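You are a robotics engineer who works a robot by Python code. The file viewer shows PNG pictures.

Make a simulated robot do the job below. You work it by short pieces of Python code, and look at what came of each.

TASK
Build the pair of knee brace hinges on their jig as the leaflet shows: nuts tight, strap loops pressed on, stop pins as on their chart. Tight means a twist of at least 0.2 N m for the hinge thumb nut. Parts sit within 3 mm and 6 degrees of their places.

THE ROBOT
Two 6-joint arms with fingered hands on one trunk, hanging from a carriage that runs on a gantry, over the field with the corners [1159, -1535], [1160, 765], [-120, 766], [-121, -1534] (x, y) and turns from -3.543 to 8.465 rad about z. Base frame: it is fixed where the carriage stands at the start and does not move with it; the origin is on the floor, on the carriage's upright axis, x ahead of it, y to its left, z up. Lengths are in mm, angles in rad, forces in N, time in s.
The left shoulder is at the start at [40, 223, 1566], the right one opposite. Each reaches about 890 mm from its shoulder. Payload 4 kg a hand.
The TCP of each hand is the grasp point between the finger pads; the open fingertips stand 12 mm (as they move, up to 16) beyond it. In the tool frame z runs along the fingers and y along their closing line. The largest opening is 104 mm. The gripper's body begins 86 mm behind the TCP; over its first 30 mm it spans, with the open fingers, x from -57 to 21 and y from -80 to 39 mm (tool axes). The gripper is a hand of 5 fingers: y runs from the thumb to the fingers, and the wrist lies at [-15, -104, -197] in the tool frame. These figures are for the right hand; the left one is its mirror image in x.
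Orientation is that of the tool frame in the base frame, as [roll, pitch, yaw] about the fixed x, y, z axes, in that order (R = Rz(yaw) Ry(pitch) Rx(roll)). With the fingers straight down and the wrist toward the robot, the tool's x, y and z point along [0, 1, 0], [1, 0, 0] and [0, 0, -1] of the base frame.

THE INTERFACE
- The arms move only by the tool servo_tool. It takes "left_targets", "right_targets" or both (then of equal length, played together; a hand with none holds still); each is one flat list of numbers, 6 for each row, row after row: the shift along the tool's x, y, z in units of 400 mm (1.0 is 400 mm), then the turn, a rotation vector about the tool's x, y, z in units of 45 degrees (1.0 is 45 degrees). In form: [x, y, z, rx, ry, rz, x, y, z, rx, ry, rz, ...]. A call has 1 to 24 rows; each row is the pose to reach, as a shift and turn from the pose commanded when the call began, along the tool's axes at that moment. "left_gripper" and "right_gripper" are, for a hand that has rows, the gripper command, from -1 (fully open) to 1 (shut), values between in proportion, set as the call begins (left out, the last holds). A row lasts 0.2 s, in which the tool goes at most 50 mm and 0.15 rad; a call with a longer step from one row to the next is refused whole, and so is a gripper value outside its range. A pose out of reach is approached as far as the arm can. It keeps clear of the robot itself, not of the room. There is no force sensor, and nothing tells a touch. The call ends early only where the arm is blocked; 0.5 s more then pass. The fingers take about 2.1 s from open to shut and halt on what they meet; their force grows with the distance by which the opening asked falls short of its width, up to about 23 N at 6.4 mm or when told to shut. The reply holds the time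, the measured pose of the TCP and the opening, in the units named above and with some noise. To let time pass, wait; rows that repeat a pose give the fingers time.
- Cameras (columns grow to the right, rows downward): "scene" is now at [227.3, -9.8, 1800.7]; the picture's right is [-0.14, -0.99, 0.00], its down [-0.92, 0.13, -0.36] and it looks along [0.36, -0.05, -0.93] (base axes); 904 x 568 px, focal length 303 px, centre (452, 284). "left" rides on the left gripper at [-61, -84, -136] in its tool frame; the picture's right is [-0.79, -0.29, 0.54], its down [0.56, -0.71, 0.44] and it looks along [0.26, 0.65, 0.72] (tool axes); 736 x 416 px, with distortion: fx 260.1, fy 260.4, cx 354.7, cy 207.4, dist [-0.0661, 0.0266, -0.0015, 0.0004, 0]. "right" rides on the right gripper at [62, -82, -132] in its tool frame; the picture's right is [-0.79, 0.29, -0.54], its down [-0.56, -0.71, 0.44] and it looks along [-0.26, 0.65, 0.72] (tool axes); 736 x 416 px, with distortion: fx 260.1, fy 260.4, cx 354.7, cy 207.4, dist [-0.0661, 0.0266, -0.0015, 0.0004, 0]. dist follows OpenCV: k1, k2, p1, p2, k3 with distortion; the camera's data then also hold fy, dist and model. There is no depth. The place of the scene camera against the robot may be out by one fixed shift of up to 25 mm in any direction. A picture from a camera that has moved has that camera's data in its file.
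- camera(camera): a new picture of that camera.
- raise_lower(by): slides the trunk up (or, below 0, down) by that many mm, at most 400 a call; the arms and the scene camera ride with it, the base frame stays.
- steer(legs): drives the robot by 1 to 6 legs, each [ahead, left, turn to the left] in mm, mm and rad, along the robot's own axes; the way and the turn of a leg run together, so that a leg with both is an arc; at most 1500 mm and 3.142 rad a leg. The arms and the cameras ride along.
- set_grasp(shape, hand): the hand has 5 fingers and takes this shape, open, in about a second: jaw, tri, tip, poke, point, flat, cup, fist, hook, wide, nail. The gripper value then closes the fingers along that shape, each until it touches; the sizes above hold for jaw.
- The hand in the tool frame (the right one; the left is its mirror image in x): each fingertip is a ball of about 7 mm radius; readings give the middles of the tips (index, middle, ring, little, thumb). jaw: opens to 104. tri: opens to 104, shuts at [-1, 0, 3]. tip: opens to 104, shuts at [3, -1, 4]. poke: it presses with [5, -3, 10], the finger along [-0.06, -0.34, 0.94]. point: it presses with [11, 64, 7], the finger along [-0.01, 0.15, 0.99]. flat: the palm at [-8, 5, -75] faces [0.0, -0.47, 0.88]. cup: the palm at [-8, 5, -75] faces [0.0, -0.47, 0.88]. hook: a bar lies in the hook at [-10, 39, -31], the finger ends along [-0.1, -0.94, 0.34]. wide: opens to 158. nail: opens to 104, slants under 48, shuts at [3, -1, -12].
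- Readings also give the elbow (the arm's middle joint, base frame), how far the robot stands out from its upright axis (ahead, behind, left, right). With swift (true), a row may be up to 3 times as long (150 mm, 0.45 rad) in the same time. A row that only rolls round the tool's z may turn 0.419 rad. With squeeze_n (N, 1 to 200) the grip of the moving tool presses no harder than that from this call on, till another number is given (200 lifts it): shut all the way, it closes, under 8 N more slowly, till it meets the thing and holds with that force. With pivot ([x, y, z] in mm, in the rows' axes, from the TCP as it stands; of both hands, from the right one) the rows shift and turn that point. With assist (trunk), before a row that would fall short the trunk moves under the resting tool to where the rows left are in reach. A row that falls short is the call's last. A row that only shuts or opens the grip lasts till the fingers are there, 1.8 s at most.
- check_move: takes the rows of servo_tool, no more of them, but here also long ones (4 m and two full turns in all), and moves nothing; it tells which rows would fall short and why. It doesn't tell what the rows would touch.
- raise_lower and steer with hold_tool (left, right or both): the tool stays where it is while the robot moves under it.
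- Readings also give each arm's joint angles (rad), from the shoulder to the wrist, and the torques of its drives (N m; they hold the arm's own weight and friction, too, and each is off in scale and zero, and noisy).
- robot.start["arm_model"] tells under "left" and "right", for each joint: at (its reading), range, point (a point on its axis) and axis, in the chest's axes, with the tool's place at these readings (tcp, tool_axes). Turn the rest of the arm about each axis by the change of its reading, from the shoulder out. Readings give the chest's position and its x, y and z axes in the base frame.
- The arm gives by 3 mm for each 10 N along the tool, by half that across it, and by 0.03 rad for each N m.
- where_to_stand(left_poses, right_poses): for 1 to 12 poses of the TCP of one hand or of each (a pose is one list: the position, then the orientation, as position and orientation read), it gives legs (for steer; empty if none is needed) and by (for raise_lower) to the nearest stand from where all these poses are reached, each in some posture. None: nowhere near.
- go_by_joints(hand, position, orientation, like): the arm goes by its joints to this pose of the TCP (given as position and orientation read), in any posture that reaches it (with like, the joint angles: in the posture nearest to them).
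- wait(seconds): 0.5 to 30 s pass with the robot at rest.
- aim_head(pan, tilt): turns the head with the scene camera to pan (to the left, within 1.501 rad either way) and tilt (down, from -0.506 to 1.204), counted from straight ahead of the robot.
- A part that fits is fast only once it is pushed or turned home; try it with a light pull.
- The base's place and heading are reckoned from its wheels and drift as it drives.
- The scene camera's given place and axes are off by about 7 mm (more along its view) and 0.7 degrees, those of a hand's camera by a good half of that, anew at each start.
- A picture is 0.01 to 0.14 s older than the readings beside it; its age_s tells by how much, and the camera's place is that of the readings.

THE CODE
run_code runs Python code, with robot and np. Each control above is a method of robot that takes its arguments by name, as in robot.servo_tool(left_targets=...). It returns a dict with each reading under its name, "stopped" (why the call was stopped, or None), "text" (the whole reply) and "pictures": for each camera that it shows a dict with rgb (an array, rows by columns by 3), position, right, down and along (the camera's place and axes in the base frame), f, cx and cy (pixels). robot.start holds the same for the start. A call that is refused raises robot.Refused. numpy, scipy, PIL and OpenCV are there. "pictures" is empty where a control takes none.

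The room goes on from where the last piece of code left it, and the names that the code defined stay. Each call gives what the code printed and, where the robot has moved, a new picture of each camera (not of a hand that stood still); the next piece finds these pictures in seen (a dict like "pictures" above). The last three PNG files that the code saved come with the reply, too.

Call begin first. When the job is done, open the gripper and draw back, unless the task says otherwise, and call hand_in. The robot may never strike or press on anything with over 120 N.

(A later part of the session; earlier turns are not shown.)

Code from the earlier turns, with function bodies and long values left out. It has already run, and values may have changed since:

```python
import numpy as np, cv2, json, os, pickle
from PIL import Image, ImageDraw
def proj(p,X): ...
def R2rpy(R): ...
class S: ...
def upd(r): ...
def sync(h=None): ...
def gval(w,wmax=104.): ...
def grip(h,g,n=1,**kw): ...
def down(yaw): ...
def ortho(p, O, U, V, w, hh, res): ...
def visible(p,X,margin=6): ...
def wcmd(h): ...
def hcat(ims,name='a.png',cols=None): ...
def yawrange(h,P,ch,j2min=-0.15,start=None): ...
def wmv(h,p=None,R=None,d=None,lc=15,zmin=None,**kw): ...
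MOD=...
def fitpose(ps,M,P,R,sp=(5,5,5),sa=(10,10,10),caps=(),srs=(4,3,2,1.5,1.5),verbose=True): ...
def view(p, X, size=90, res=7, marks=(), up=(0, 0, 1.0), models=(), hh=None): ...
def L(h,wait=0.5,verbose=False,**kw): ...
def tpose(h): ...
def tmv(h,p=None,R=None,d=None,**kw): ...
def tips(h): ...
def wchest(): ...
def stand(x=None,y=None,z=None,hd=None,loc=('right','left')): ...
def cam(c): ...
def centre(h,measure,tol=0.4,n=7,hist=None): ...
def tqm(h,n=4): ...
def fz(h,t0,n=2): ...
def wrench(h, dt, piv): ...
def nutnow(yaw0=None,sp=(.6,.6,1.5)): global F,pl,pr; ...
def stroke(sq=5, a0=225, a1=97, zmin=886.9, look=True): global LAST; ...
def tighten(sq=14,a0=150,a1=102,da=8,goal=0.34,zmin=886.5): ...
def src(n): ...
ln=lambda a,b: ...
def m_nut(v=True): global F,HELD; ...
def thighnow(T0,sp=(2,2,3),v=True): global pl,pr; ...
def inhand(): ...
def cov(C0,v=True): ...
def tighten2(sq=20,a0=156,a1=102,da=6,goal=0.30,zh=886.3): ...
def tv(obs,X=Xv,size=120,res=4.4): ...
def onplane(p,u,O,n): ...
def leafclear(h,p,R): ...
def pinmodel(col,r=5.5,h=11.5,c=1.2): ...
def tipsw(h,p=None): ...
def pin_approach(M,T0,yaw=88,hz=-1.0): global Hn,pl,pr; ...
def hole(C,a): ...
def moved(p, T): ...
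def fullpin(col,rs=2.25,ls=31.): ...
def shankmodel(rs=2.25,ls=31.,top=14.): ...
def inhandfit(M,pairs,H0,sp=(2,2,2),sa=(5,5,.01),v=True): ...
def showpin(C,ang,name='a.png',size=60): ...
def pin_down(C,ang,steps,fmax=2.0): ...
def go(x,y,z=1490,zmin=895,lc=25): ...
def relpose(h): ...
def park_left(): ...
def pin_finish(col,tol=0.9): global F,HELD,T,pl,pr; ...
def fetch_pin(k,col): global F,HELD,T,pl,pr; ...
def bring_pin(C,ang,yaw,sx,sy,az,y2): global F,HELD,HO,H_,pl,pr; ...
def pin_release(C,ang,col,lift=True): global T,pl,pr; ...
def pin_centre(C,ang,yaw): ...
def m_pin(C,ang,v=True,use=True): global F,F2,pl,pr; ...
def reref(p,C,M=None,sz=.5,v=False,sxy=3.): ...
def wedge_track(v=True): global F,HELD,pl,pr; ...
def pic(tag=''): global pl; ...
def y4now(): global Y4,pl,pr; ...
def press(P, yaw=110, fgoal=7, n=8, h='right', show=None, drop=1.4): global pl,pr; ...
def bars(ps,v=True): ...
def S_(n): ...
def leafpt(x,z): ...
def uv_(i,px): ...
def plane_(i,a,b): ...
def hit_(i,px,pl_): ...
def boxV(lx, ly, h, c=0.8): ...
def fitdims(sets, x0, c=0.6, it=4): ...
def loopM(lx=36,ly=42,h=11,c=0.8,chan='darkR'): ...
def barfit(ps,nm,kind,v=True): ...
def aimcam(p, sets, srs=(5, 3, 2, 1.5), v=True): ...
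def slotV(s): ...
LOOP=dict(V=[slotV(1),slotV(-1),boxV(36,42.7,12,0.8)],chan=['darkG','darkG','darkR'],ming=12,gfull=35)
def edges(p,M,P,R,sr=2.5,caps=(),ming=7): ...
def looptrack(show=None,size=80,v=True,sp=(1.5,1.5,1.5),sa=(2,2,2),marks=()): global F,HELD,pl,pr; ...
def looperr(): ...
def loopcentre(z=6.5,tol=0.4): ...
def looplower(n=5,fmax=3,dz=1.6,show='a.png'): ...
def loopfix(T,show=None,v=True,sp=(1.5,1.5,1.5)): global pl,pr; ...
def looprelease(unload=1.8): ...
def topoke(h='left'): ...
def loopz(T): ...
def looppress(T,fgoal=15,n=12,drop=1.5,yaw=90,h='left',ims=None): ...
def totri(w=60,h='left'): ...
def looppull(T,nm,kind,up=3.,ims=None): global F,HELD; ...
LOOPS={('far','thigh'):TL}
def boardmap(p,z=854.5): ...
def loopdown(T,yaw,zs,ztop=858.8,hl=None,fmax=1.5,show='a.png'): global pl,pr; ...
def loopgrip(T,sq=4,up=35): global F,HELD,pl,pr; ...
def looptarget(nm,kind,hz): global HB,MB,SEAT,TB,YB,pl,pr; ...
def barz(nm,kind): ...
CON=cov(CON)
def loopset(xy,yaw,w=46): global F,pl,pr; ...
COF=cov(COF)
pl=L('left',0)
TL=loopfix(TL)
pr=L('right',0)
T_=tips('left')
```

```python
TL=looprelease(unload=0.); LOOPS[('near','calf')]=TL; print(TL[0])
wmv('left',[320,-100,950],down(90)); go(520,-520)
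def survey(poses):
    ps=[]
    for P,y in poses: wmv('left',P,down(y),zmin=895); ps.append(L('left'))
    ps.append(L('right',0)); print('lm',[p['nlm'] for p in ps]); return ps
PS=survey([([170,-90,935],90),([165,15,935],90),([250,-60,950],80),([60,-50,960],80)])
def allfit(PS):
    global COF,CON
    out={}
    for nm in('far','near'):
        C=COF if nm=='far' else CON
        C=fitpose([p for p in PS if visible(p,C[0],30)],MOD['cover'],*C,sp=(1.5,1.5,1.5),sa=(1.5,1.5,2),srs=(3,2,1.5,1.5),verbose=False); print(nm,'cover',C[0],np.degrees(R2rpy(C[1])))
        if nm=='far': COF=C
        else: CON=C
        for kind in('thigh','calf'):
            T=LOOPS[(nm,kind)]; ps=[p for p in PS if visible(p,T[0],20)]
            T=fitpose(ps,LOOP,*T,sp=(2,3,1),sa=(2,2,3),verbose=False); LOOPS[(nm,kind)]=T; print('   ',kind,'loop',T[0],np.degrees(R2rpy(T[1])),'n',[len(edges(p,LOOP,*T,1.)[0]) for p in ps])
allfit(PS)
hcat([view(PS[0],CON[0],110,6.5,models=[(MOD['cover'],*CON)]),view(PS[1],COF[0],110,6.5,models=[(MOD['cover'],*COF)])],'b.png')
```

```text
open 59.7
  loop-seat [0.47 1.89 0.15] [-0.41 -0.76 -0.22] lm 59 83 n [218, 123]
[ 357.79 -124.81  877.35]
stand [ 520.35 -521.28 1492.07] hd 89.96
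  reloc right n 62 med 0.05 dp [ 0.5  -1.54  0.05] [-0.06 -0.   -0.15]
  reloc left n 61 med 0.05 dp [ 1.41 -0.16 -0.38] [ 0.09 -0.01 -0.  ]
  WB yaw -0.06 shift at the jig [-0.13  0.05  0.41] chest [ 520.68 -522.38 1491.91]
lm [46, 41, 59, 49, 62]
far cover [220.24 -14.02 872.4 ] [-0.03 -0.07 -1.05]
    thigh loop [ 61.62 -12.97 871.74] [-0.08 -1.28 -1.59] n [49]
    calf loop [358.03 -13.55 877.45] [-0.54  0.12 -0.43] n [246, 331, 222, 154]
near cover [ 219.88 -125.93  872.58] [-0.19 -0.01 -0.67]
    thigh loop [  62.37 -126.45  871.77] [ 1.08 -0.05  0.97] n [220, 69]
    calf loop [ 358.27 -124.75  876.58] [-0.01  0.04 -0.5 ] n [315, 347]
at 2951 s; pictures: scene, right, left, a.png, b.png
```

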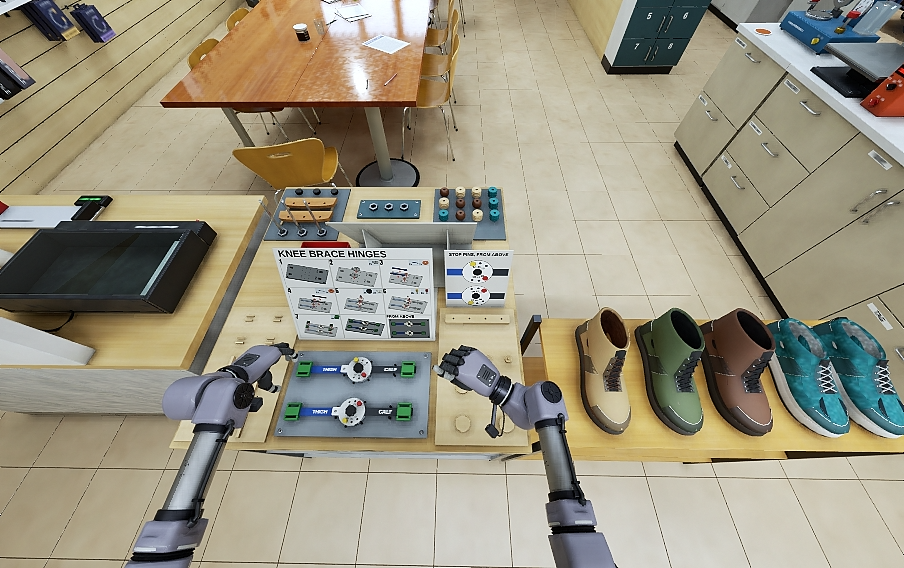

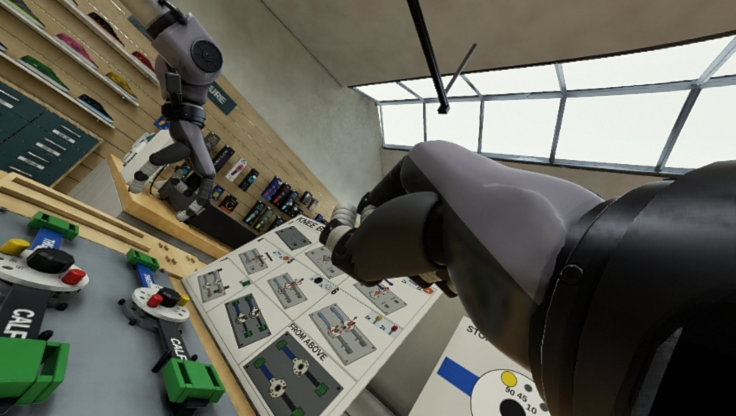

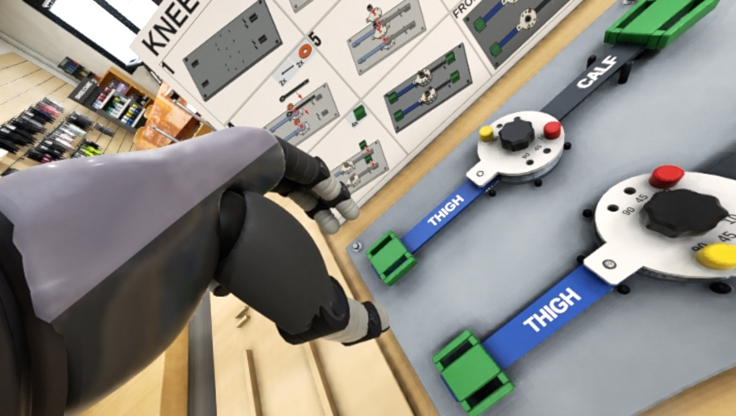

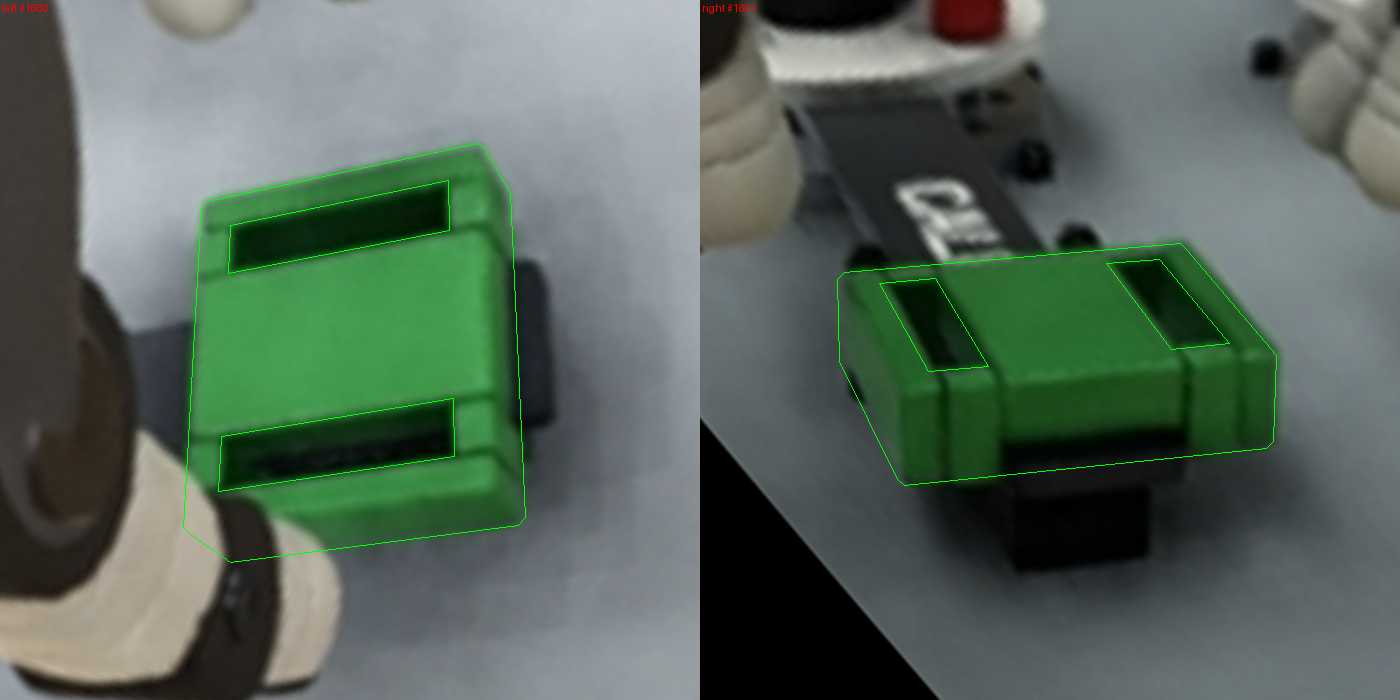

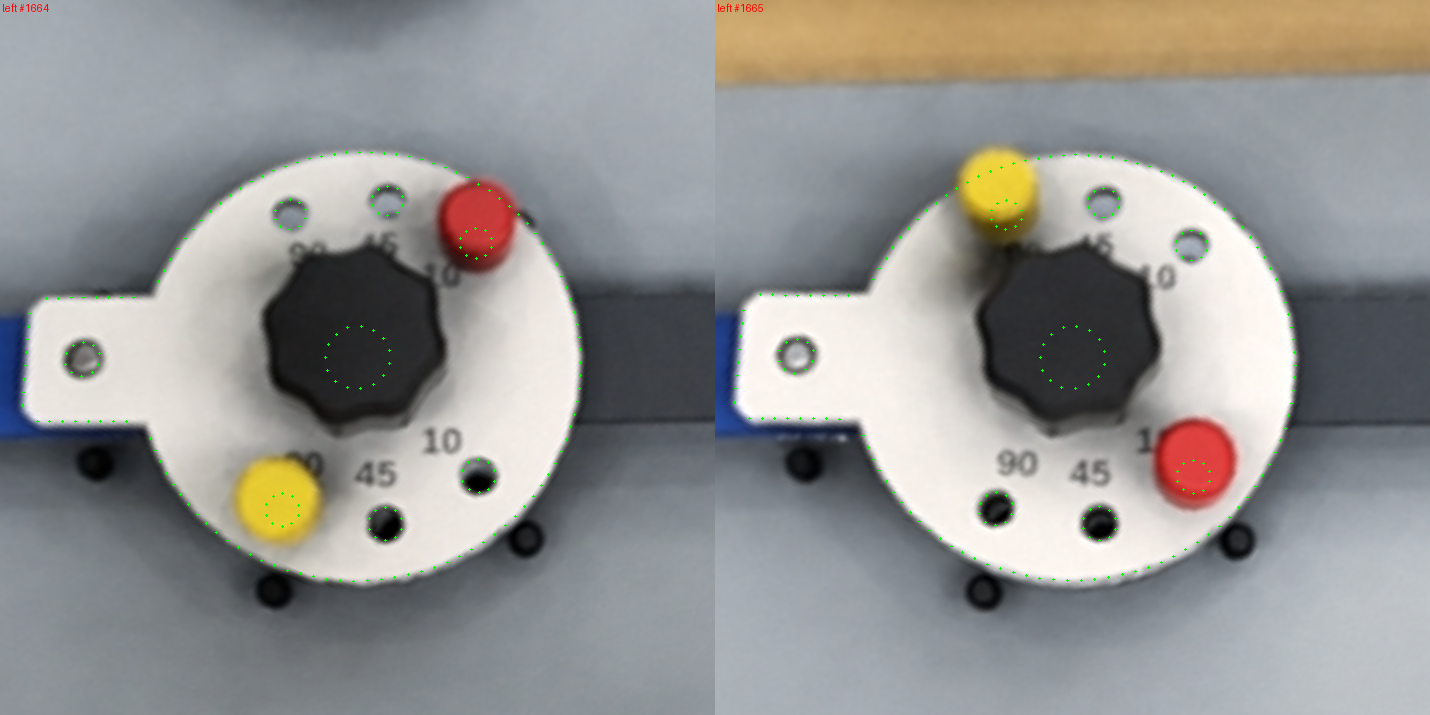

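```python
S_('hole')
wmv('left',[200,-50,950],down(60),zmin=895)
upd(robot.set_grasp(shape='tip',hand='left')); upd(robot.wait(seconds=0.8)); sync('left')
for w in (12,22):
    grip('left',gval(w),n=10); print(w,S.r['left_width'],tips('left').tolist())
PIN={('far','red'):-45,('far','yellow'):115,('near','red'):45,('near','yellow'):-115}
PT={}
for (nm,c),a in PIN.items():
    C=COF if nm=='far' else CON; H=hole(C,a); print(nm,c,H,yawrange('left',np.r_[H[:2],887],wchest()))
print({k:(v if k!='V' else [x.min(0).tolist()+x.max(0).tolist() for x in v]) for k,v in MOD['redh'].items()})
```

```text
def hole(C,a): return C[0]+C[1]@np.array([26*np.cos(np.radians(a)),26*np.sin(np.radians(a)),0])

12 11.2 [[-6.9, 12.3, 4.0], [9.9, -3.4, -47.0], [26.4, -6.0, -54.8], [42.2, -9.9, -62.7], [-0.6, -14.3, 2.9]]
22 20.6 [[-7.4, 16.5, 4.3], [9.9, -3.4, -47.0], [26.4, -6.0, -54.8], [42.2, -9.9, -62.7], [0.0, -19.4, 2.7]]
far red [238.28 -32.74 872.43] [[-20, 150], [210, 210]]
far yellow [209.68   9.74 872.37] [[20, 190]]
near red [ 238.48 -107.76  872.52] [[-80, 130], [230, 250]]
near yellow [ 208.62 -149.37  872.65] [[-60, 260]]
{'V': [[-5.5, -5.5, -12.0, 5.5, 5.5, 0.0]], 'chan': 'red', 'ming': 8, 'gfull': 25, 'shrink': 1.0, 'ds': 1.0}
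at 2961 s; pictures: scene, left
```

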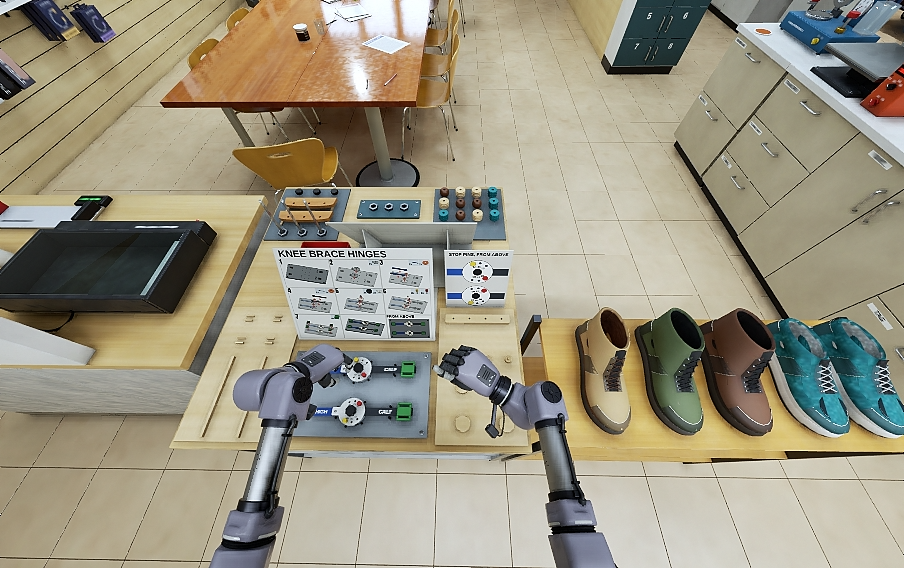

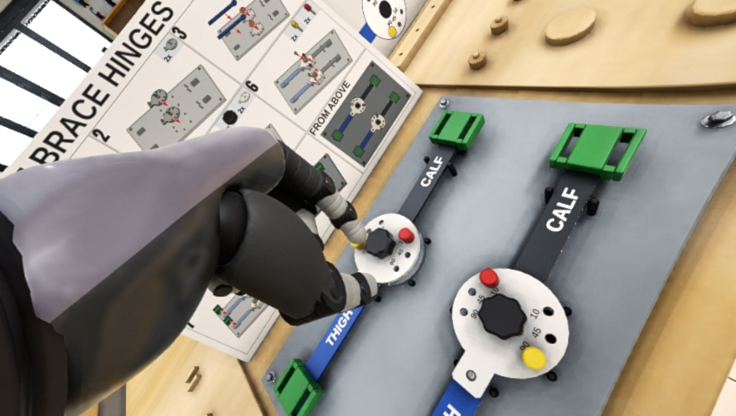

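```python
code='''
PC=np.array([-3.75,-1.2,3.45])
def pinfit(c,T,ps,v=False): return fitpose(ps,MOD[c+'h'],*T,sp=(1,1,1.5),sa=(1,1,.01),srs=(3,2,1.5,1.5),verbose=v)
def pinpull(nm,c,yaw,up=2.4,ims=None):
    global pl,pr
    C=COF if nm=='far' else CON; H=hole(C,PIN[(nm,c)]); Rh=down(yaw); G=np.r_[H[:2],883.0]-Rh@PC
    tmv('left',G+[0,0,30],Rh,zmin=890); L('left'); tmv('left',G+[0,0,16],Rh,step=8)
    def er():
        p=L('left'); return (p['tw'][0]-G)[:2]
    centre('left',er,0.7,n=4); t0=tqm('left',2)
    for z in (7,3,0):
        p=L('left',0); e=p['tw'][0]-G; wmv('left',d=[-e[0] if abs(e[0])>1.1 else 0,-e[1] if abs(e[1])>1.1 else 0,z-e[2]],step=3); f=fz('left',t0,1)[0]
        if f[2]>2.5: print('   contact',z,f); break
    pl=L('left',0); print('   pinch-pin',pl['tw'][0]-G,'f',f)
    grip('left',1,n=1,squeeze_n=3); upd(robot.wait(seconds=0.5)); print('   width',S.r['left_width']); t0=tqm('left',1)
    T=(np.r_[H[:2],884.5],np.eye(3))
    for k in range(2):
        if k: wmv('left',d=[0,0,up],step=up/2)
        f=fz('left',t0,1)[0]; pl=L('left',0); pr=L('right',0); T=pinfit(c,T,[pl,pr]); C1=cov(C,False); Hh=hole(C1,PIN[(nm,c)])
        print('   pull',k,'hand z %.2f'%(pl['tw'][0][2]-G[2]),'pin',T[0],'cover at hole z %.2f'%Hh[2],'f',f)
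        if ims is not None: ims.append(view(pr,H+[0,0,3],64,7))
    wmv('left',d=[0,0,-up],step=up/2); upd(robot.wait(seconds=0.5))
    grip('left',gval(22),n=1); upd(robot.wait(seconds=0.6)); wmv('left',d=[0,0,14],step=4); wmv('left',d=[0,0,18],step=9)
    pl=L('left'); pr=L('right',0); C1=cov(C); T=pinfit(c,(np.r_[H[:2],884.5],np.eye(3)),[pl,pr]); print('   after: pin',T[0])
    if ims is not None: ims.append(view(pr,H+[0,0,3],64,7))
'''
open('/workdir/runs/start0/lib26.py','a').write(code); exec(code)
ims=[]; pinpull('far','red',58.3,ims=ims); hcat(ims,'a.png')
```

```text
centre 0 err [ 0.38 -0.04]
   pinch-pin [-0.83 -0.51 -0.68] f [-0.03  0.63 -0.93]
   width 0.8
   pull 0 hand z -0.71 pin [237.69 -32.77 885.23] cover at hole z 872.41 f [-0.05 -0.17  0.67]
   pull 1 hand z 1.80 pin [237.86 -33.14 887.41] cover at hole z 872.45 f [ 0.1   0.35 -0.39]
      cover [220.13 -14.04 872.35] [-0.16 -0.02 -0.84] n 327 res 0.23
   after: pin [237.57 -32.73 884.77]
at 2978 s; pictures: scene, left, a.png
```

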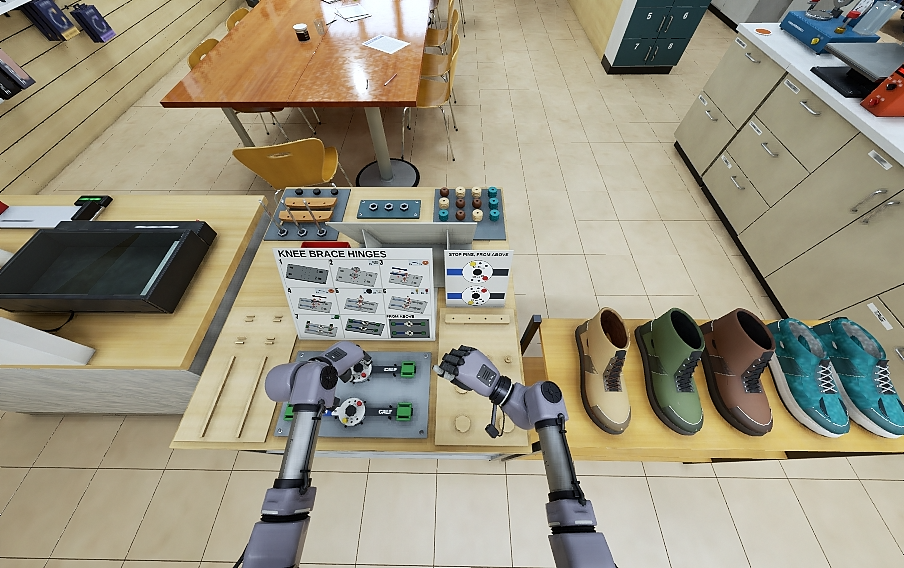

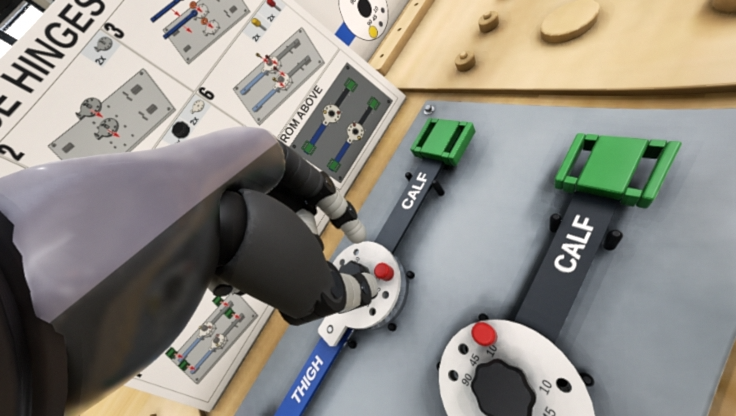

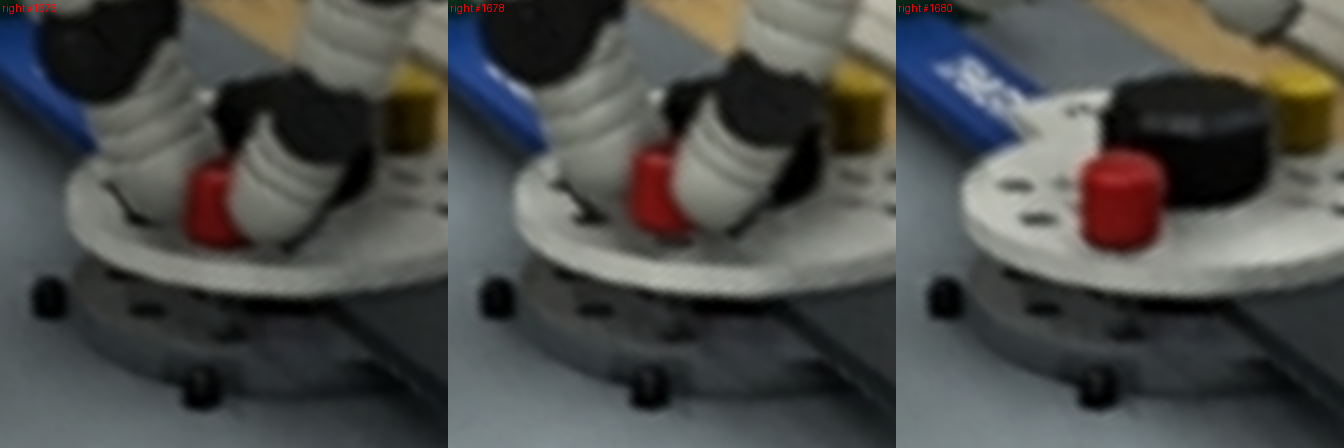

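```python
code='''
def topoke(h='left'):
    for k in range(3):
        upd(robot.set_grasp(shape='poke',hand=h)); upd(robot.wait(seconds=1.2)); grip(h,1,n=1,squeeze_n=200); upd(robot.wait(seconds=0.8)); sync(h); T=tips(h)
        if T[4][1]<8 and abs(T[0][1])<4: return True
        print('  thumb astray',T[[0,4]].tolist())
        upd(robot.set_grasp(shape='flat',hand=h)); upd(robot.wait(seconds=1.2)); upd(robot.set_grasp(shape='jaw',hand=h)); upd(robot.wait(seconds=1.2)); sync(h)
    raise RuntimeError('no poke')
def pinpress(nm,c,yaw,fgoal=18,n=14,drop=1.4,ims=None,h='left'):
    global pl,pr
    C=COF if nm=='far' else CON; H=hole(C,PIN[(nm,c)]); P=np.r_[H[:2],884.7]; Rh=down(yaw); tp=tips(h)[0]+[0,0,8.3]; aim=P-Rh@[0,1.0,0]
    tmv(h,aim-Rh@tp+[0,0,30],Rh,zmin=890); L(h); tmv(h,aim-Rh@tp+[0,0,6],Rh,step=8)
    def er():
        p=L(h); return (p['tw'][0]+p['tw'][1]@tp-aim)[:2]
    centre(h,er,0.7,n=4); t0=tqm(h,3); wmv(h,d=[0,0,-3],step=3); f=np.zeros(3)
    for k in range(n):
        d=np.clip(f[:2]*0.35,-1.5,1.5)*(np.abs(f[:2])>1.8); wmv(h,d=[d[0],d[1],-drop],step=2.2); f,dt=fz(h,t0,1); p=L(h,0); e=p['tw'][0]+p['tw'][1]@(tips(h)[0]+[0,0,8.3])-P
        print('   ',k,'tip-top',e,'force',f)
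        if f[2]>fgoal or np.hypot(f[0],f[1])>0.4*max(f[2],10) or np.hypot(*e[:2])>4: break
    pr=L('right',0); pl=p; C1=cov(C)
    if ims is not None: ims.append(view(pr,H+[0,0,3],64,7))
    wmv(h,d=[0,0,12],step=3); wmv(h,d=[0,0,22],step=10); pl=L(h); pr=L('right',0); C1=cov(C); T=pinfit(c,(P,np.eye(3)),[pl,pr]); print('   after: pin',T[0])
    if ims is not None: ims.append(view(pr,H+[0,0,3],64,7))
'''
open('/workdir/runs/start0/lib26.py','a').write(code); exec(code)
wmv('left',[240,-70,960],down(90),zmin=895); topoke(); print(tips('left')[[0,4]])
ims=[]; pinpress('far','red',100,ims=ims); hcat(ims,'a.png')
```

```text
[[ -4.8  -0.4   2.3]
 [ -6.7  -2.3 -41.1]]
   centre 0 err [ 0.3  -0.51]
    0 tip-top [ 0.71 -1.65  1.55] force [ 0.16 -0.38  0.48]
    1 tip-top [ 1.7  -1.6   0.37] force [ 0.44 -0.95  2.16]
    2 tip-top [ 1.04 -2.38 -0.44] force [0.1  0.26 2.76]
    3 tip-top [ 1.51 -1.23 -0.64] force [ 0.62 -2.68  7.24]
    4 tip-top [ 0.66 -0.44 -1.99] force [ 1.32 -2.38  9.87]
    5 tip-top [ 0.85 -1.17 -1.18] force [ 0.9  -2.3  12.56]
    6 tip-top [ 1.3  -1.33 -1.4 ] force [ 2.07 -1.95 15.66]
    7 tip-top [ 0.78 -0.47 -1.  ] force [ 1.82 -2.56 18.33]
      cover [220.43 -13.5  872.37] [ 0.24  0.06 -1.07] n 277 res 0.20
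      cover [220.51 -13.41 872.52] [-0.21  0.02 -1.06] n 306 res 0.21
   after: pin [238.39 -31.76 885.38]
at 2999 s; pictures: scene, left, a.png
```

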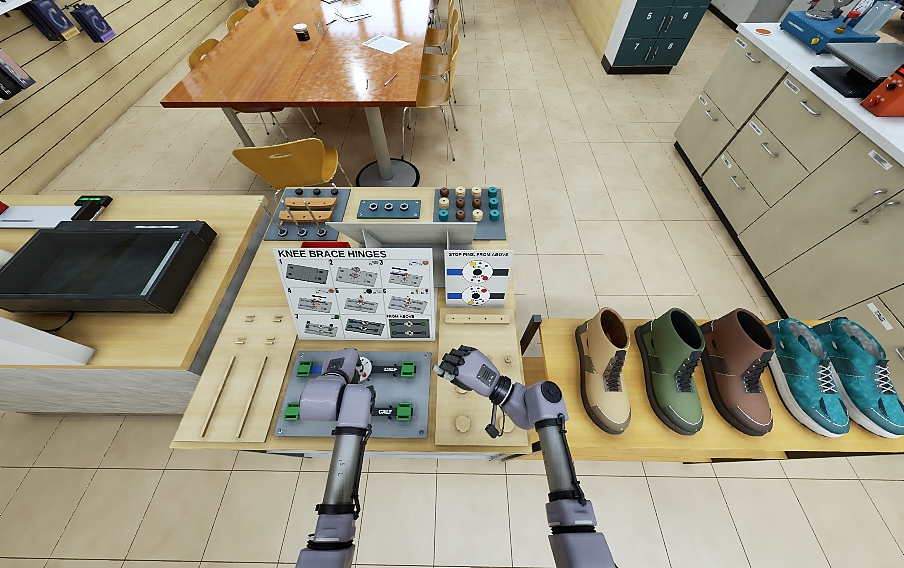

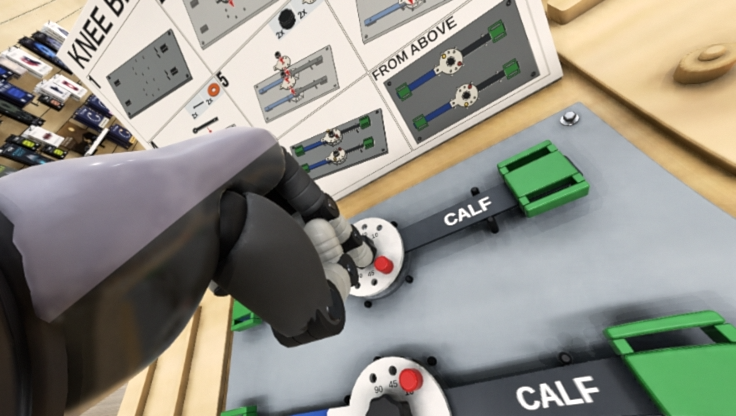

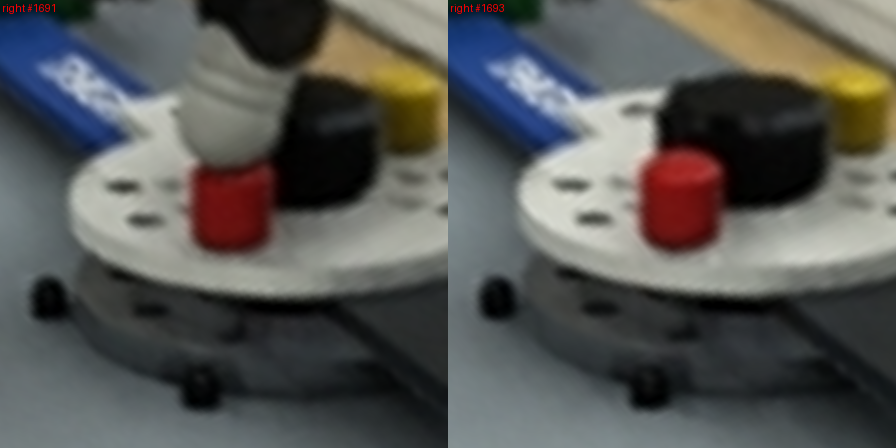

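```python
COF=cov(COF)
def totip():
    upd(robot.set_grasp(shape='tip',hand='left')); upd(robot.wait(seconds=1.0)); sync('left'); grip('left',gval(22),n=10); T=tips('left'); print(T[[0,4]].tolist()); assert T[4][1]<-15 and T[0][1]>12
wmv('left',[235,-50,950],down(65),zmin=895); totip()
ims=[]; pinpull('far','red',58.3,ims=ims); hcat(ims,'a.png')
```

```text
cover [220.51 -13.41 872.52] [-0.21  0.02 -1.06] n 306 res 0.21
[[-7.4, 16.2, 4.7], [0.2, -19.4, 3.1]]
   centre 0 err [-0.56  0.11]
   pinch-pin [ 0.49 -0.28  0.47] f [-0.04 -0.11 -0.26]
   width 7.3
   pull 0 hand z 0.44 pin [238.07 -31.84 885.34] cover at hole z 872.52 f [-0.14 -0.46  1.03]
   pull 1 hand z 2.36 pin [238.34 -31.89 886.71] cover at hole z 872.47 f [-0.3  -0.34  0.48]
      cover [220.04 -13.27 872.35] [-0.1   0.01 -0.97] n 333 res 0.22
   after: pin [238.16 -31.75 884.92]
at 3024 s; pictures: scene, left, a.png
```

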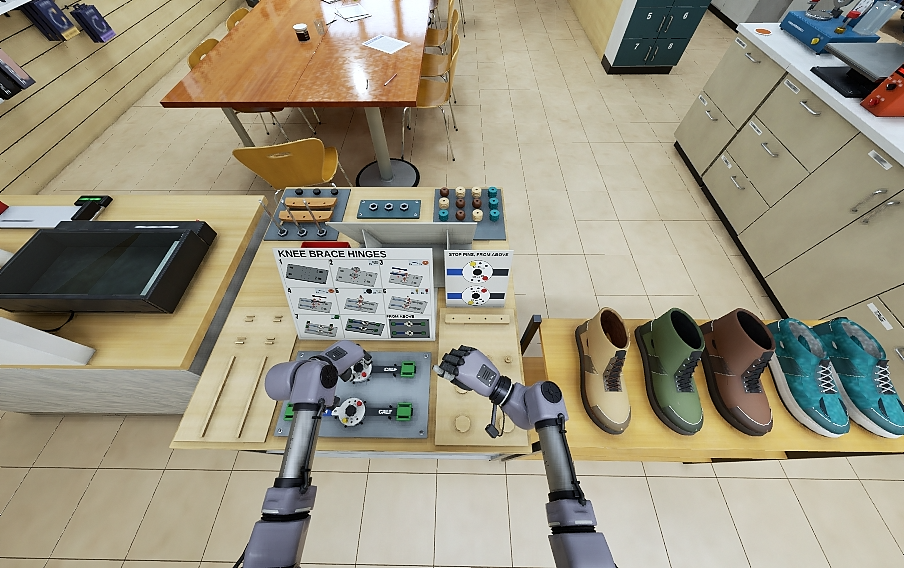

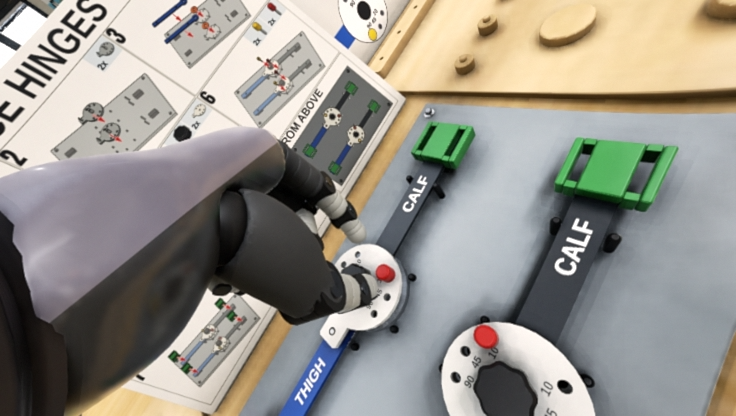

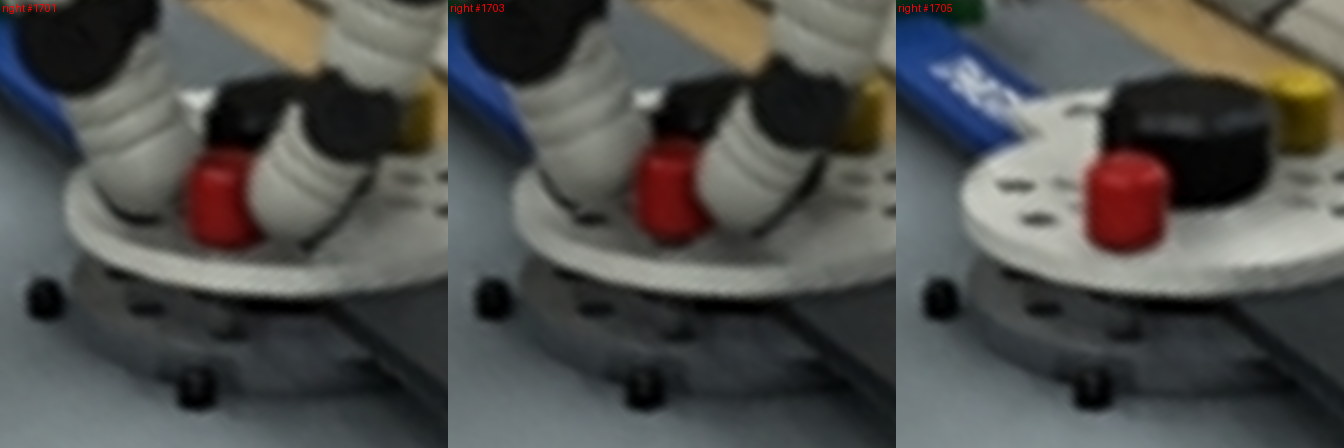

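```python
wmv('left',[200,-50,950],down(80),zmin=895)
PS=survey([([170,-90,935],90),([165,15,935],90),([300,-80,945],80),([40,-100,930],85),([30,0,930],85)])
allfit(PS)
for (nm,c),a in PIN.items():
    C=COF if nm=='far' else CON; H=hole(C,a); ps=[p for p in PS if visible(p,H,20)]
    T=pinfit(c,(np.r_[H[:2],884.7],np.eye(3)),ps); print(nm,c,'pin-hole',T[0]-H)
ims=[]
for C,pn in ((COF,PS[1]),(CON,PS[0])):
    X=C[0]+[0,0,14.5]; old=[p for p in S.pics[1150:1261] if p['cam']!='scene' and visible(p,X,30)]
    old=[p for p in old if p['cam']=='right' and proj(p,X)[0]<300]; old.sort(key=lambda p:np.linalg.norm(p['position']-X)/max((p['position']-X)[2]/np.linalg.norm(p['position']-X),.1)**2)
    for p in (old[0],pn):
        im=Image.fromarray(ortho(p,X+[-35,35,0],[1,0,0],[0,-1,0],70,70,6)); ImageDraw.Draw(im).text((2,2),'#%d'%p['id'],fill=(255,0,0)); ims.append(im)
hcat(ims,'a.png',4)
```

```text
lm [46, 40, 64, 40, 37, 62]
far cover [220.16 -13.37 872.33] [ 0.3  -0.13 -1.21]
    thigh loop [ 62.39 -13.09 871.89] [-0.98 -0.78  0.4 ] n [237, 50]
    calf loop [358.1  -13.37 877.57] [-0.47  0.29 -0.7 ] n [249, 327, 168, 152]
near cover [ 219.64 -125.83  872.03] [ 0.08 -0.61 -0.92]
    thigh loop [  62.12 -126.26  871.77] [-0.56 -0.02  1.13] n [257, 68]
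    calf loop [ 357.59 -125.1   878.01] [-0.85  0.18 -0.57] n [308, 237]
far red pin-hole [ 0.45  0.69 12.16]
far yellow pin-hole [-0.55  0.49 12.28]
near red pin-hole [ 0.28  0.55 12.21]
near yellow pin-hole [ 0.36  0.38 12.37]
at 3033 s; pictures: scene, left, a.png
```

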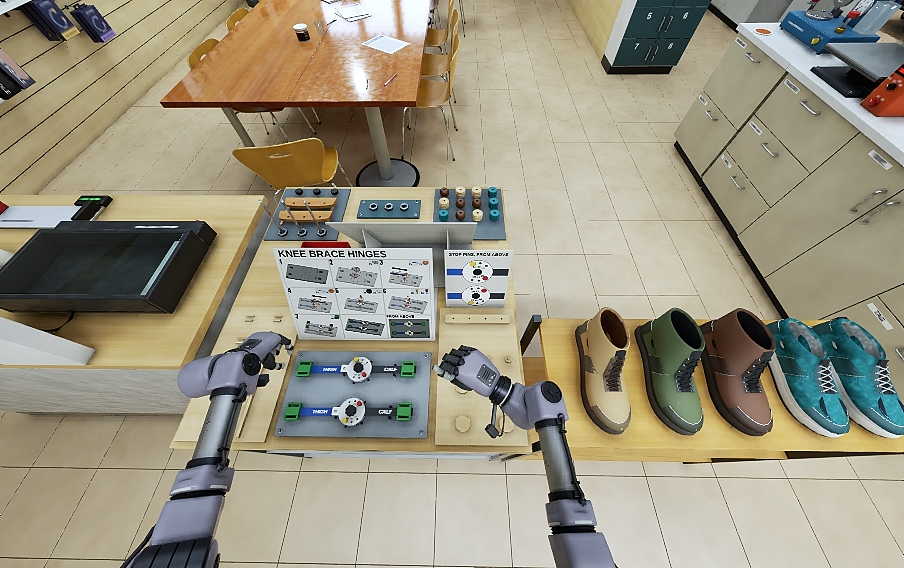

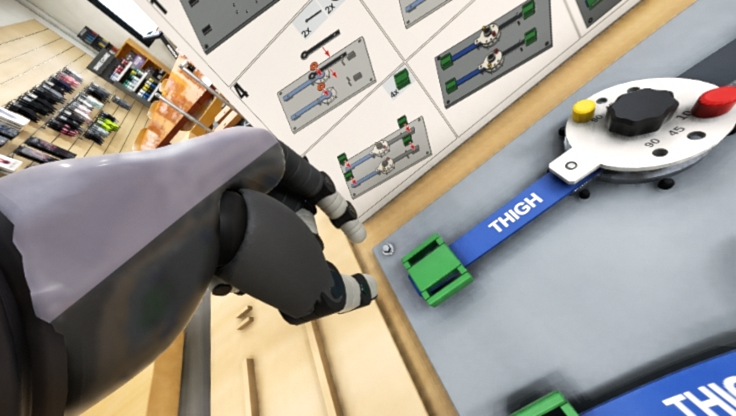

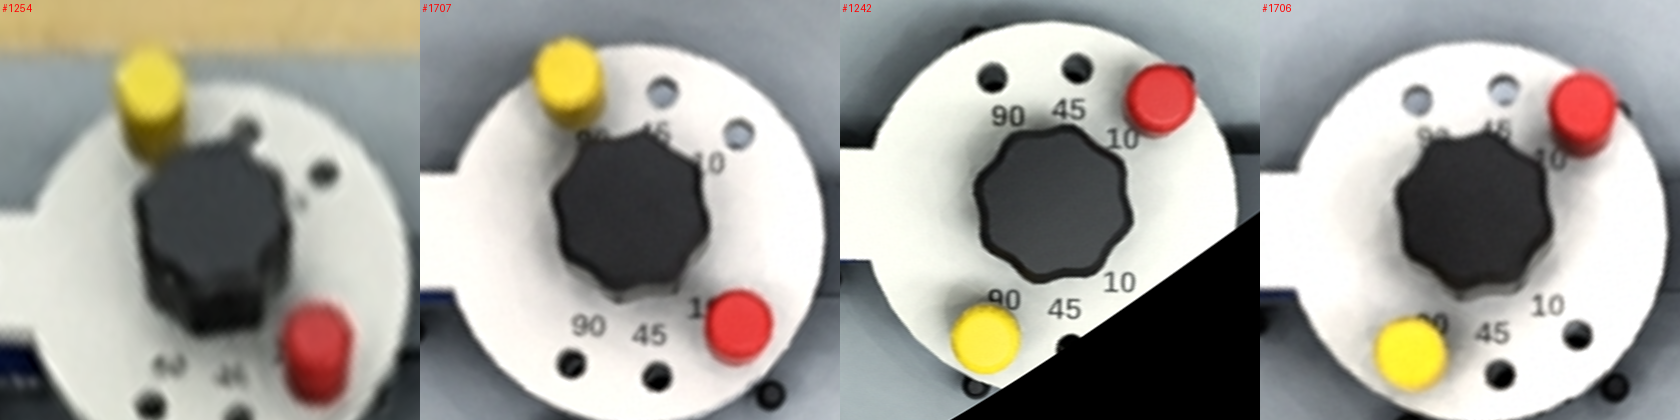

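```python
wmv('left',[60,-70,980],down(85),zmin=900)
stand(None,None,1600,loc=()); stand(400,-760,1600,loc=())
for h in ('left','right'): upd(robot.set_grasp(shape='jaw',hand=h))
upd(robot.wait(seconds=1.5)); sync()
for h in ('left','right'): grip(h,-1,n=2,squeeze_n=200)
upd(robot.wait(seconds=2)); print(S.r['left_width'],S.r['right_width'],wcmd('left')[0],wcmd('right')[0])
sc=cam('scene')
hcat([ortho(p,[-260,420,855],[1,0,0],[0,-1,0],1000,680,0.8) for p in (S.pics[0],sc)],'a.png')
```

```text
stand [ 520.38 -522.08 1601.41] hd 89.88
stand [ 398.72 -754.04 1601.11] hd 90.01
96.2 103.0 [ -61.89 -307.84 1087.41] [ 329.05 -271.97 1131.01]
at 3047 s; pictures: scene, right, left, a.png
```

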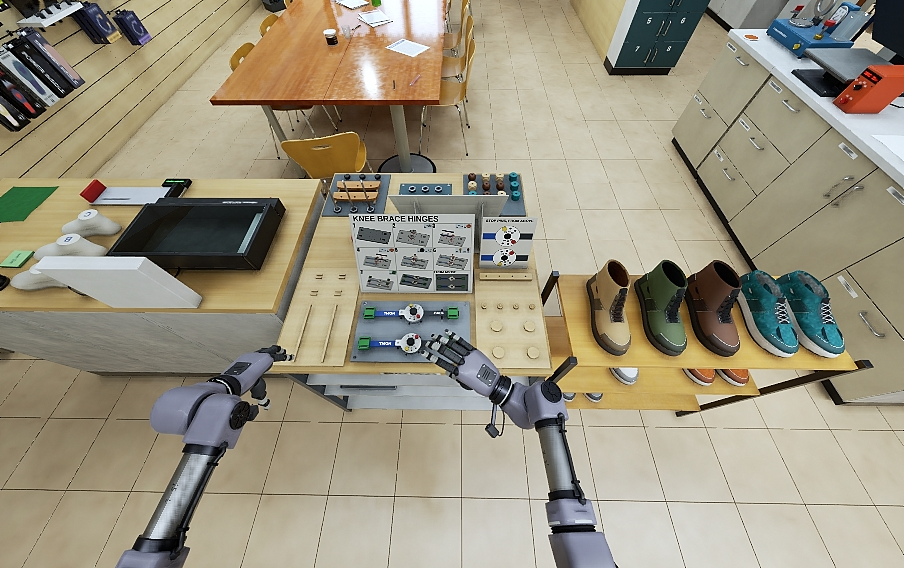

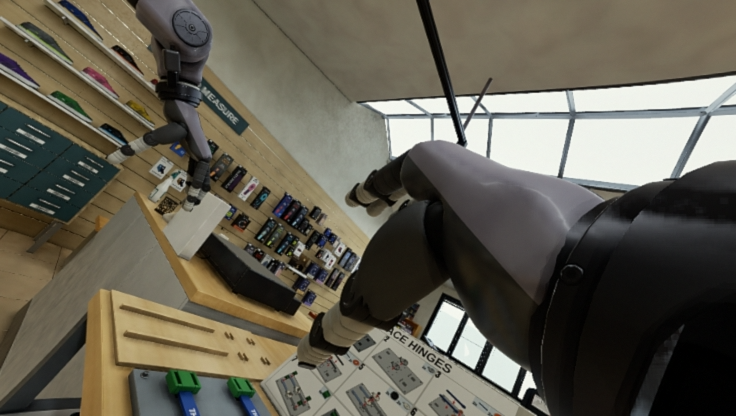

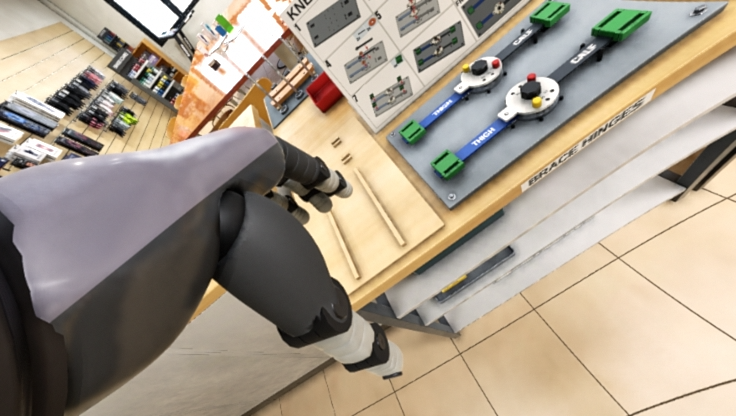

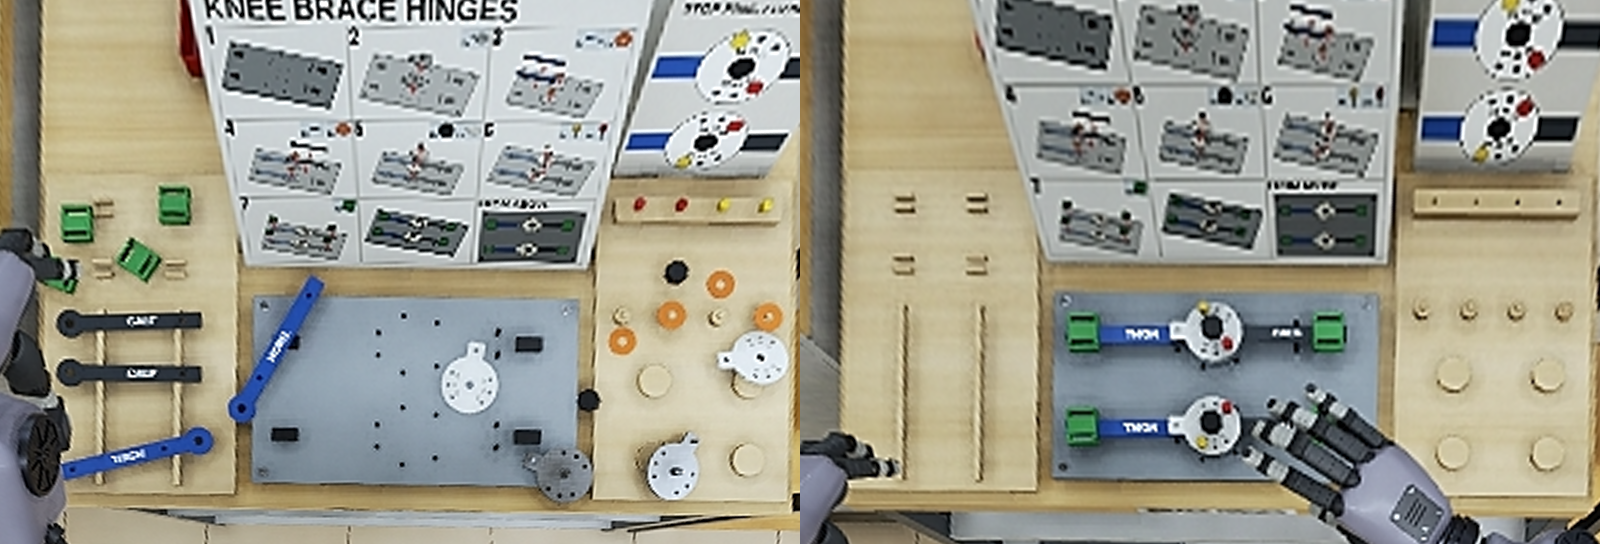

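Request:
hand_in()

```text
Handed in.
```

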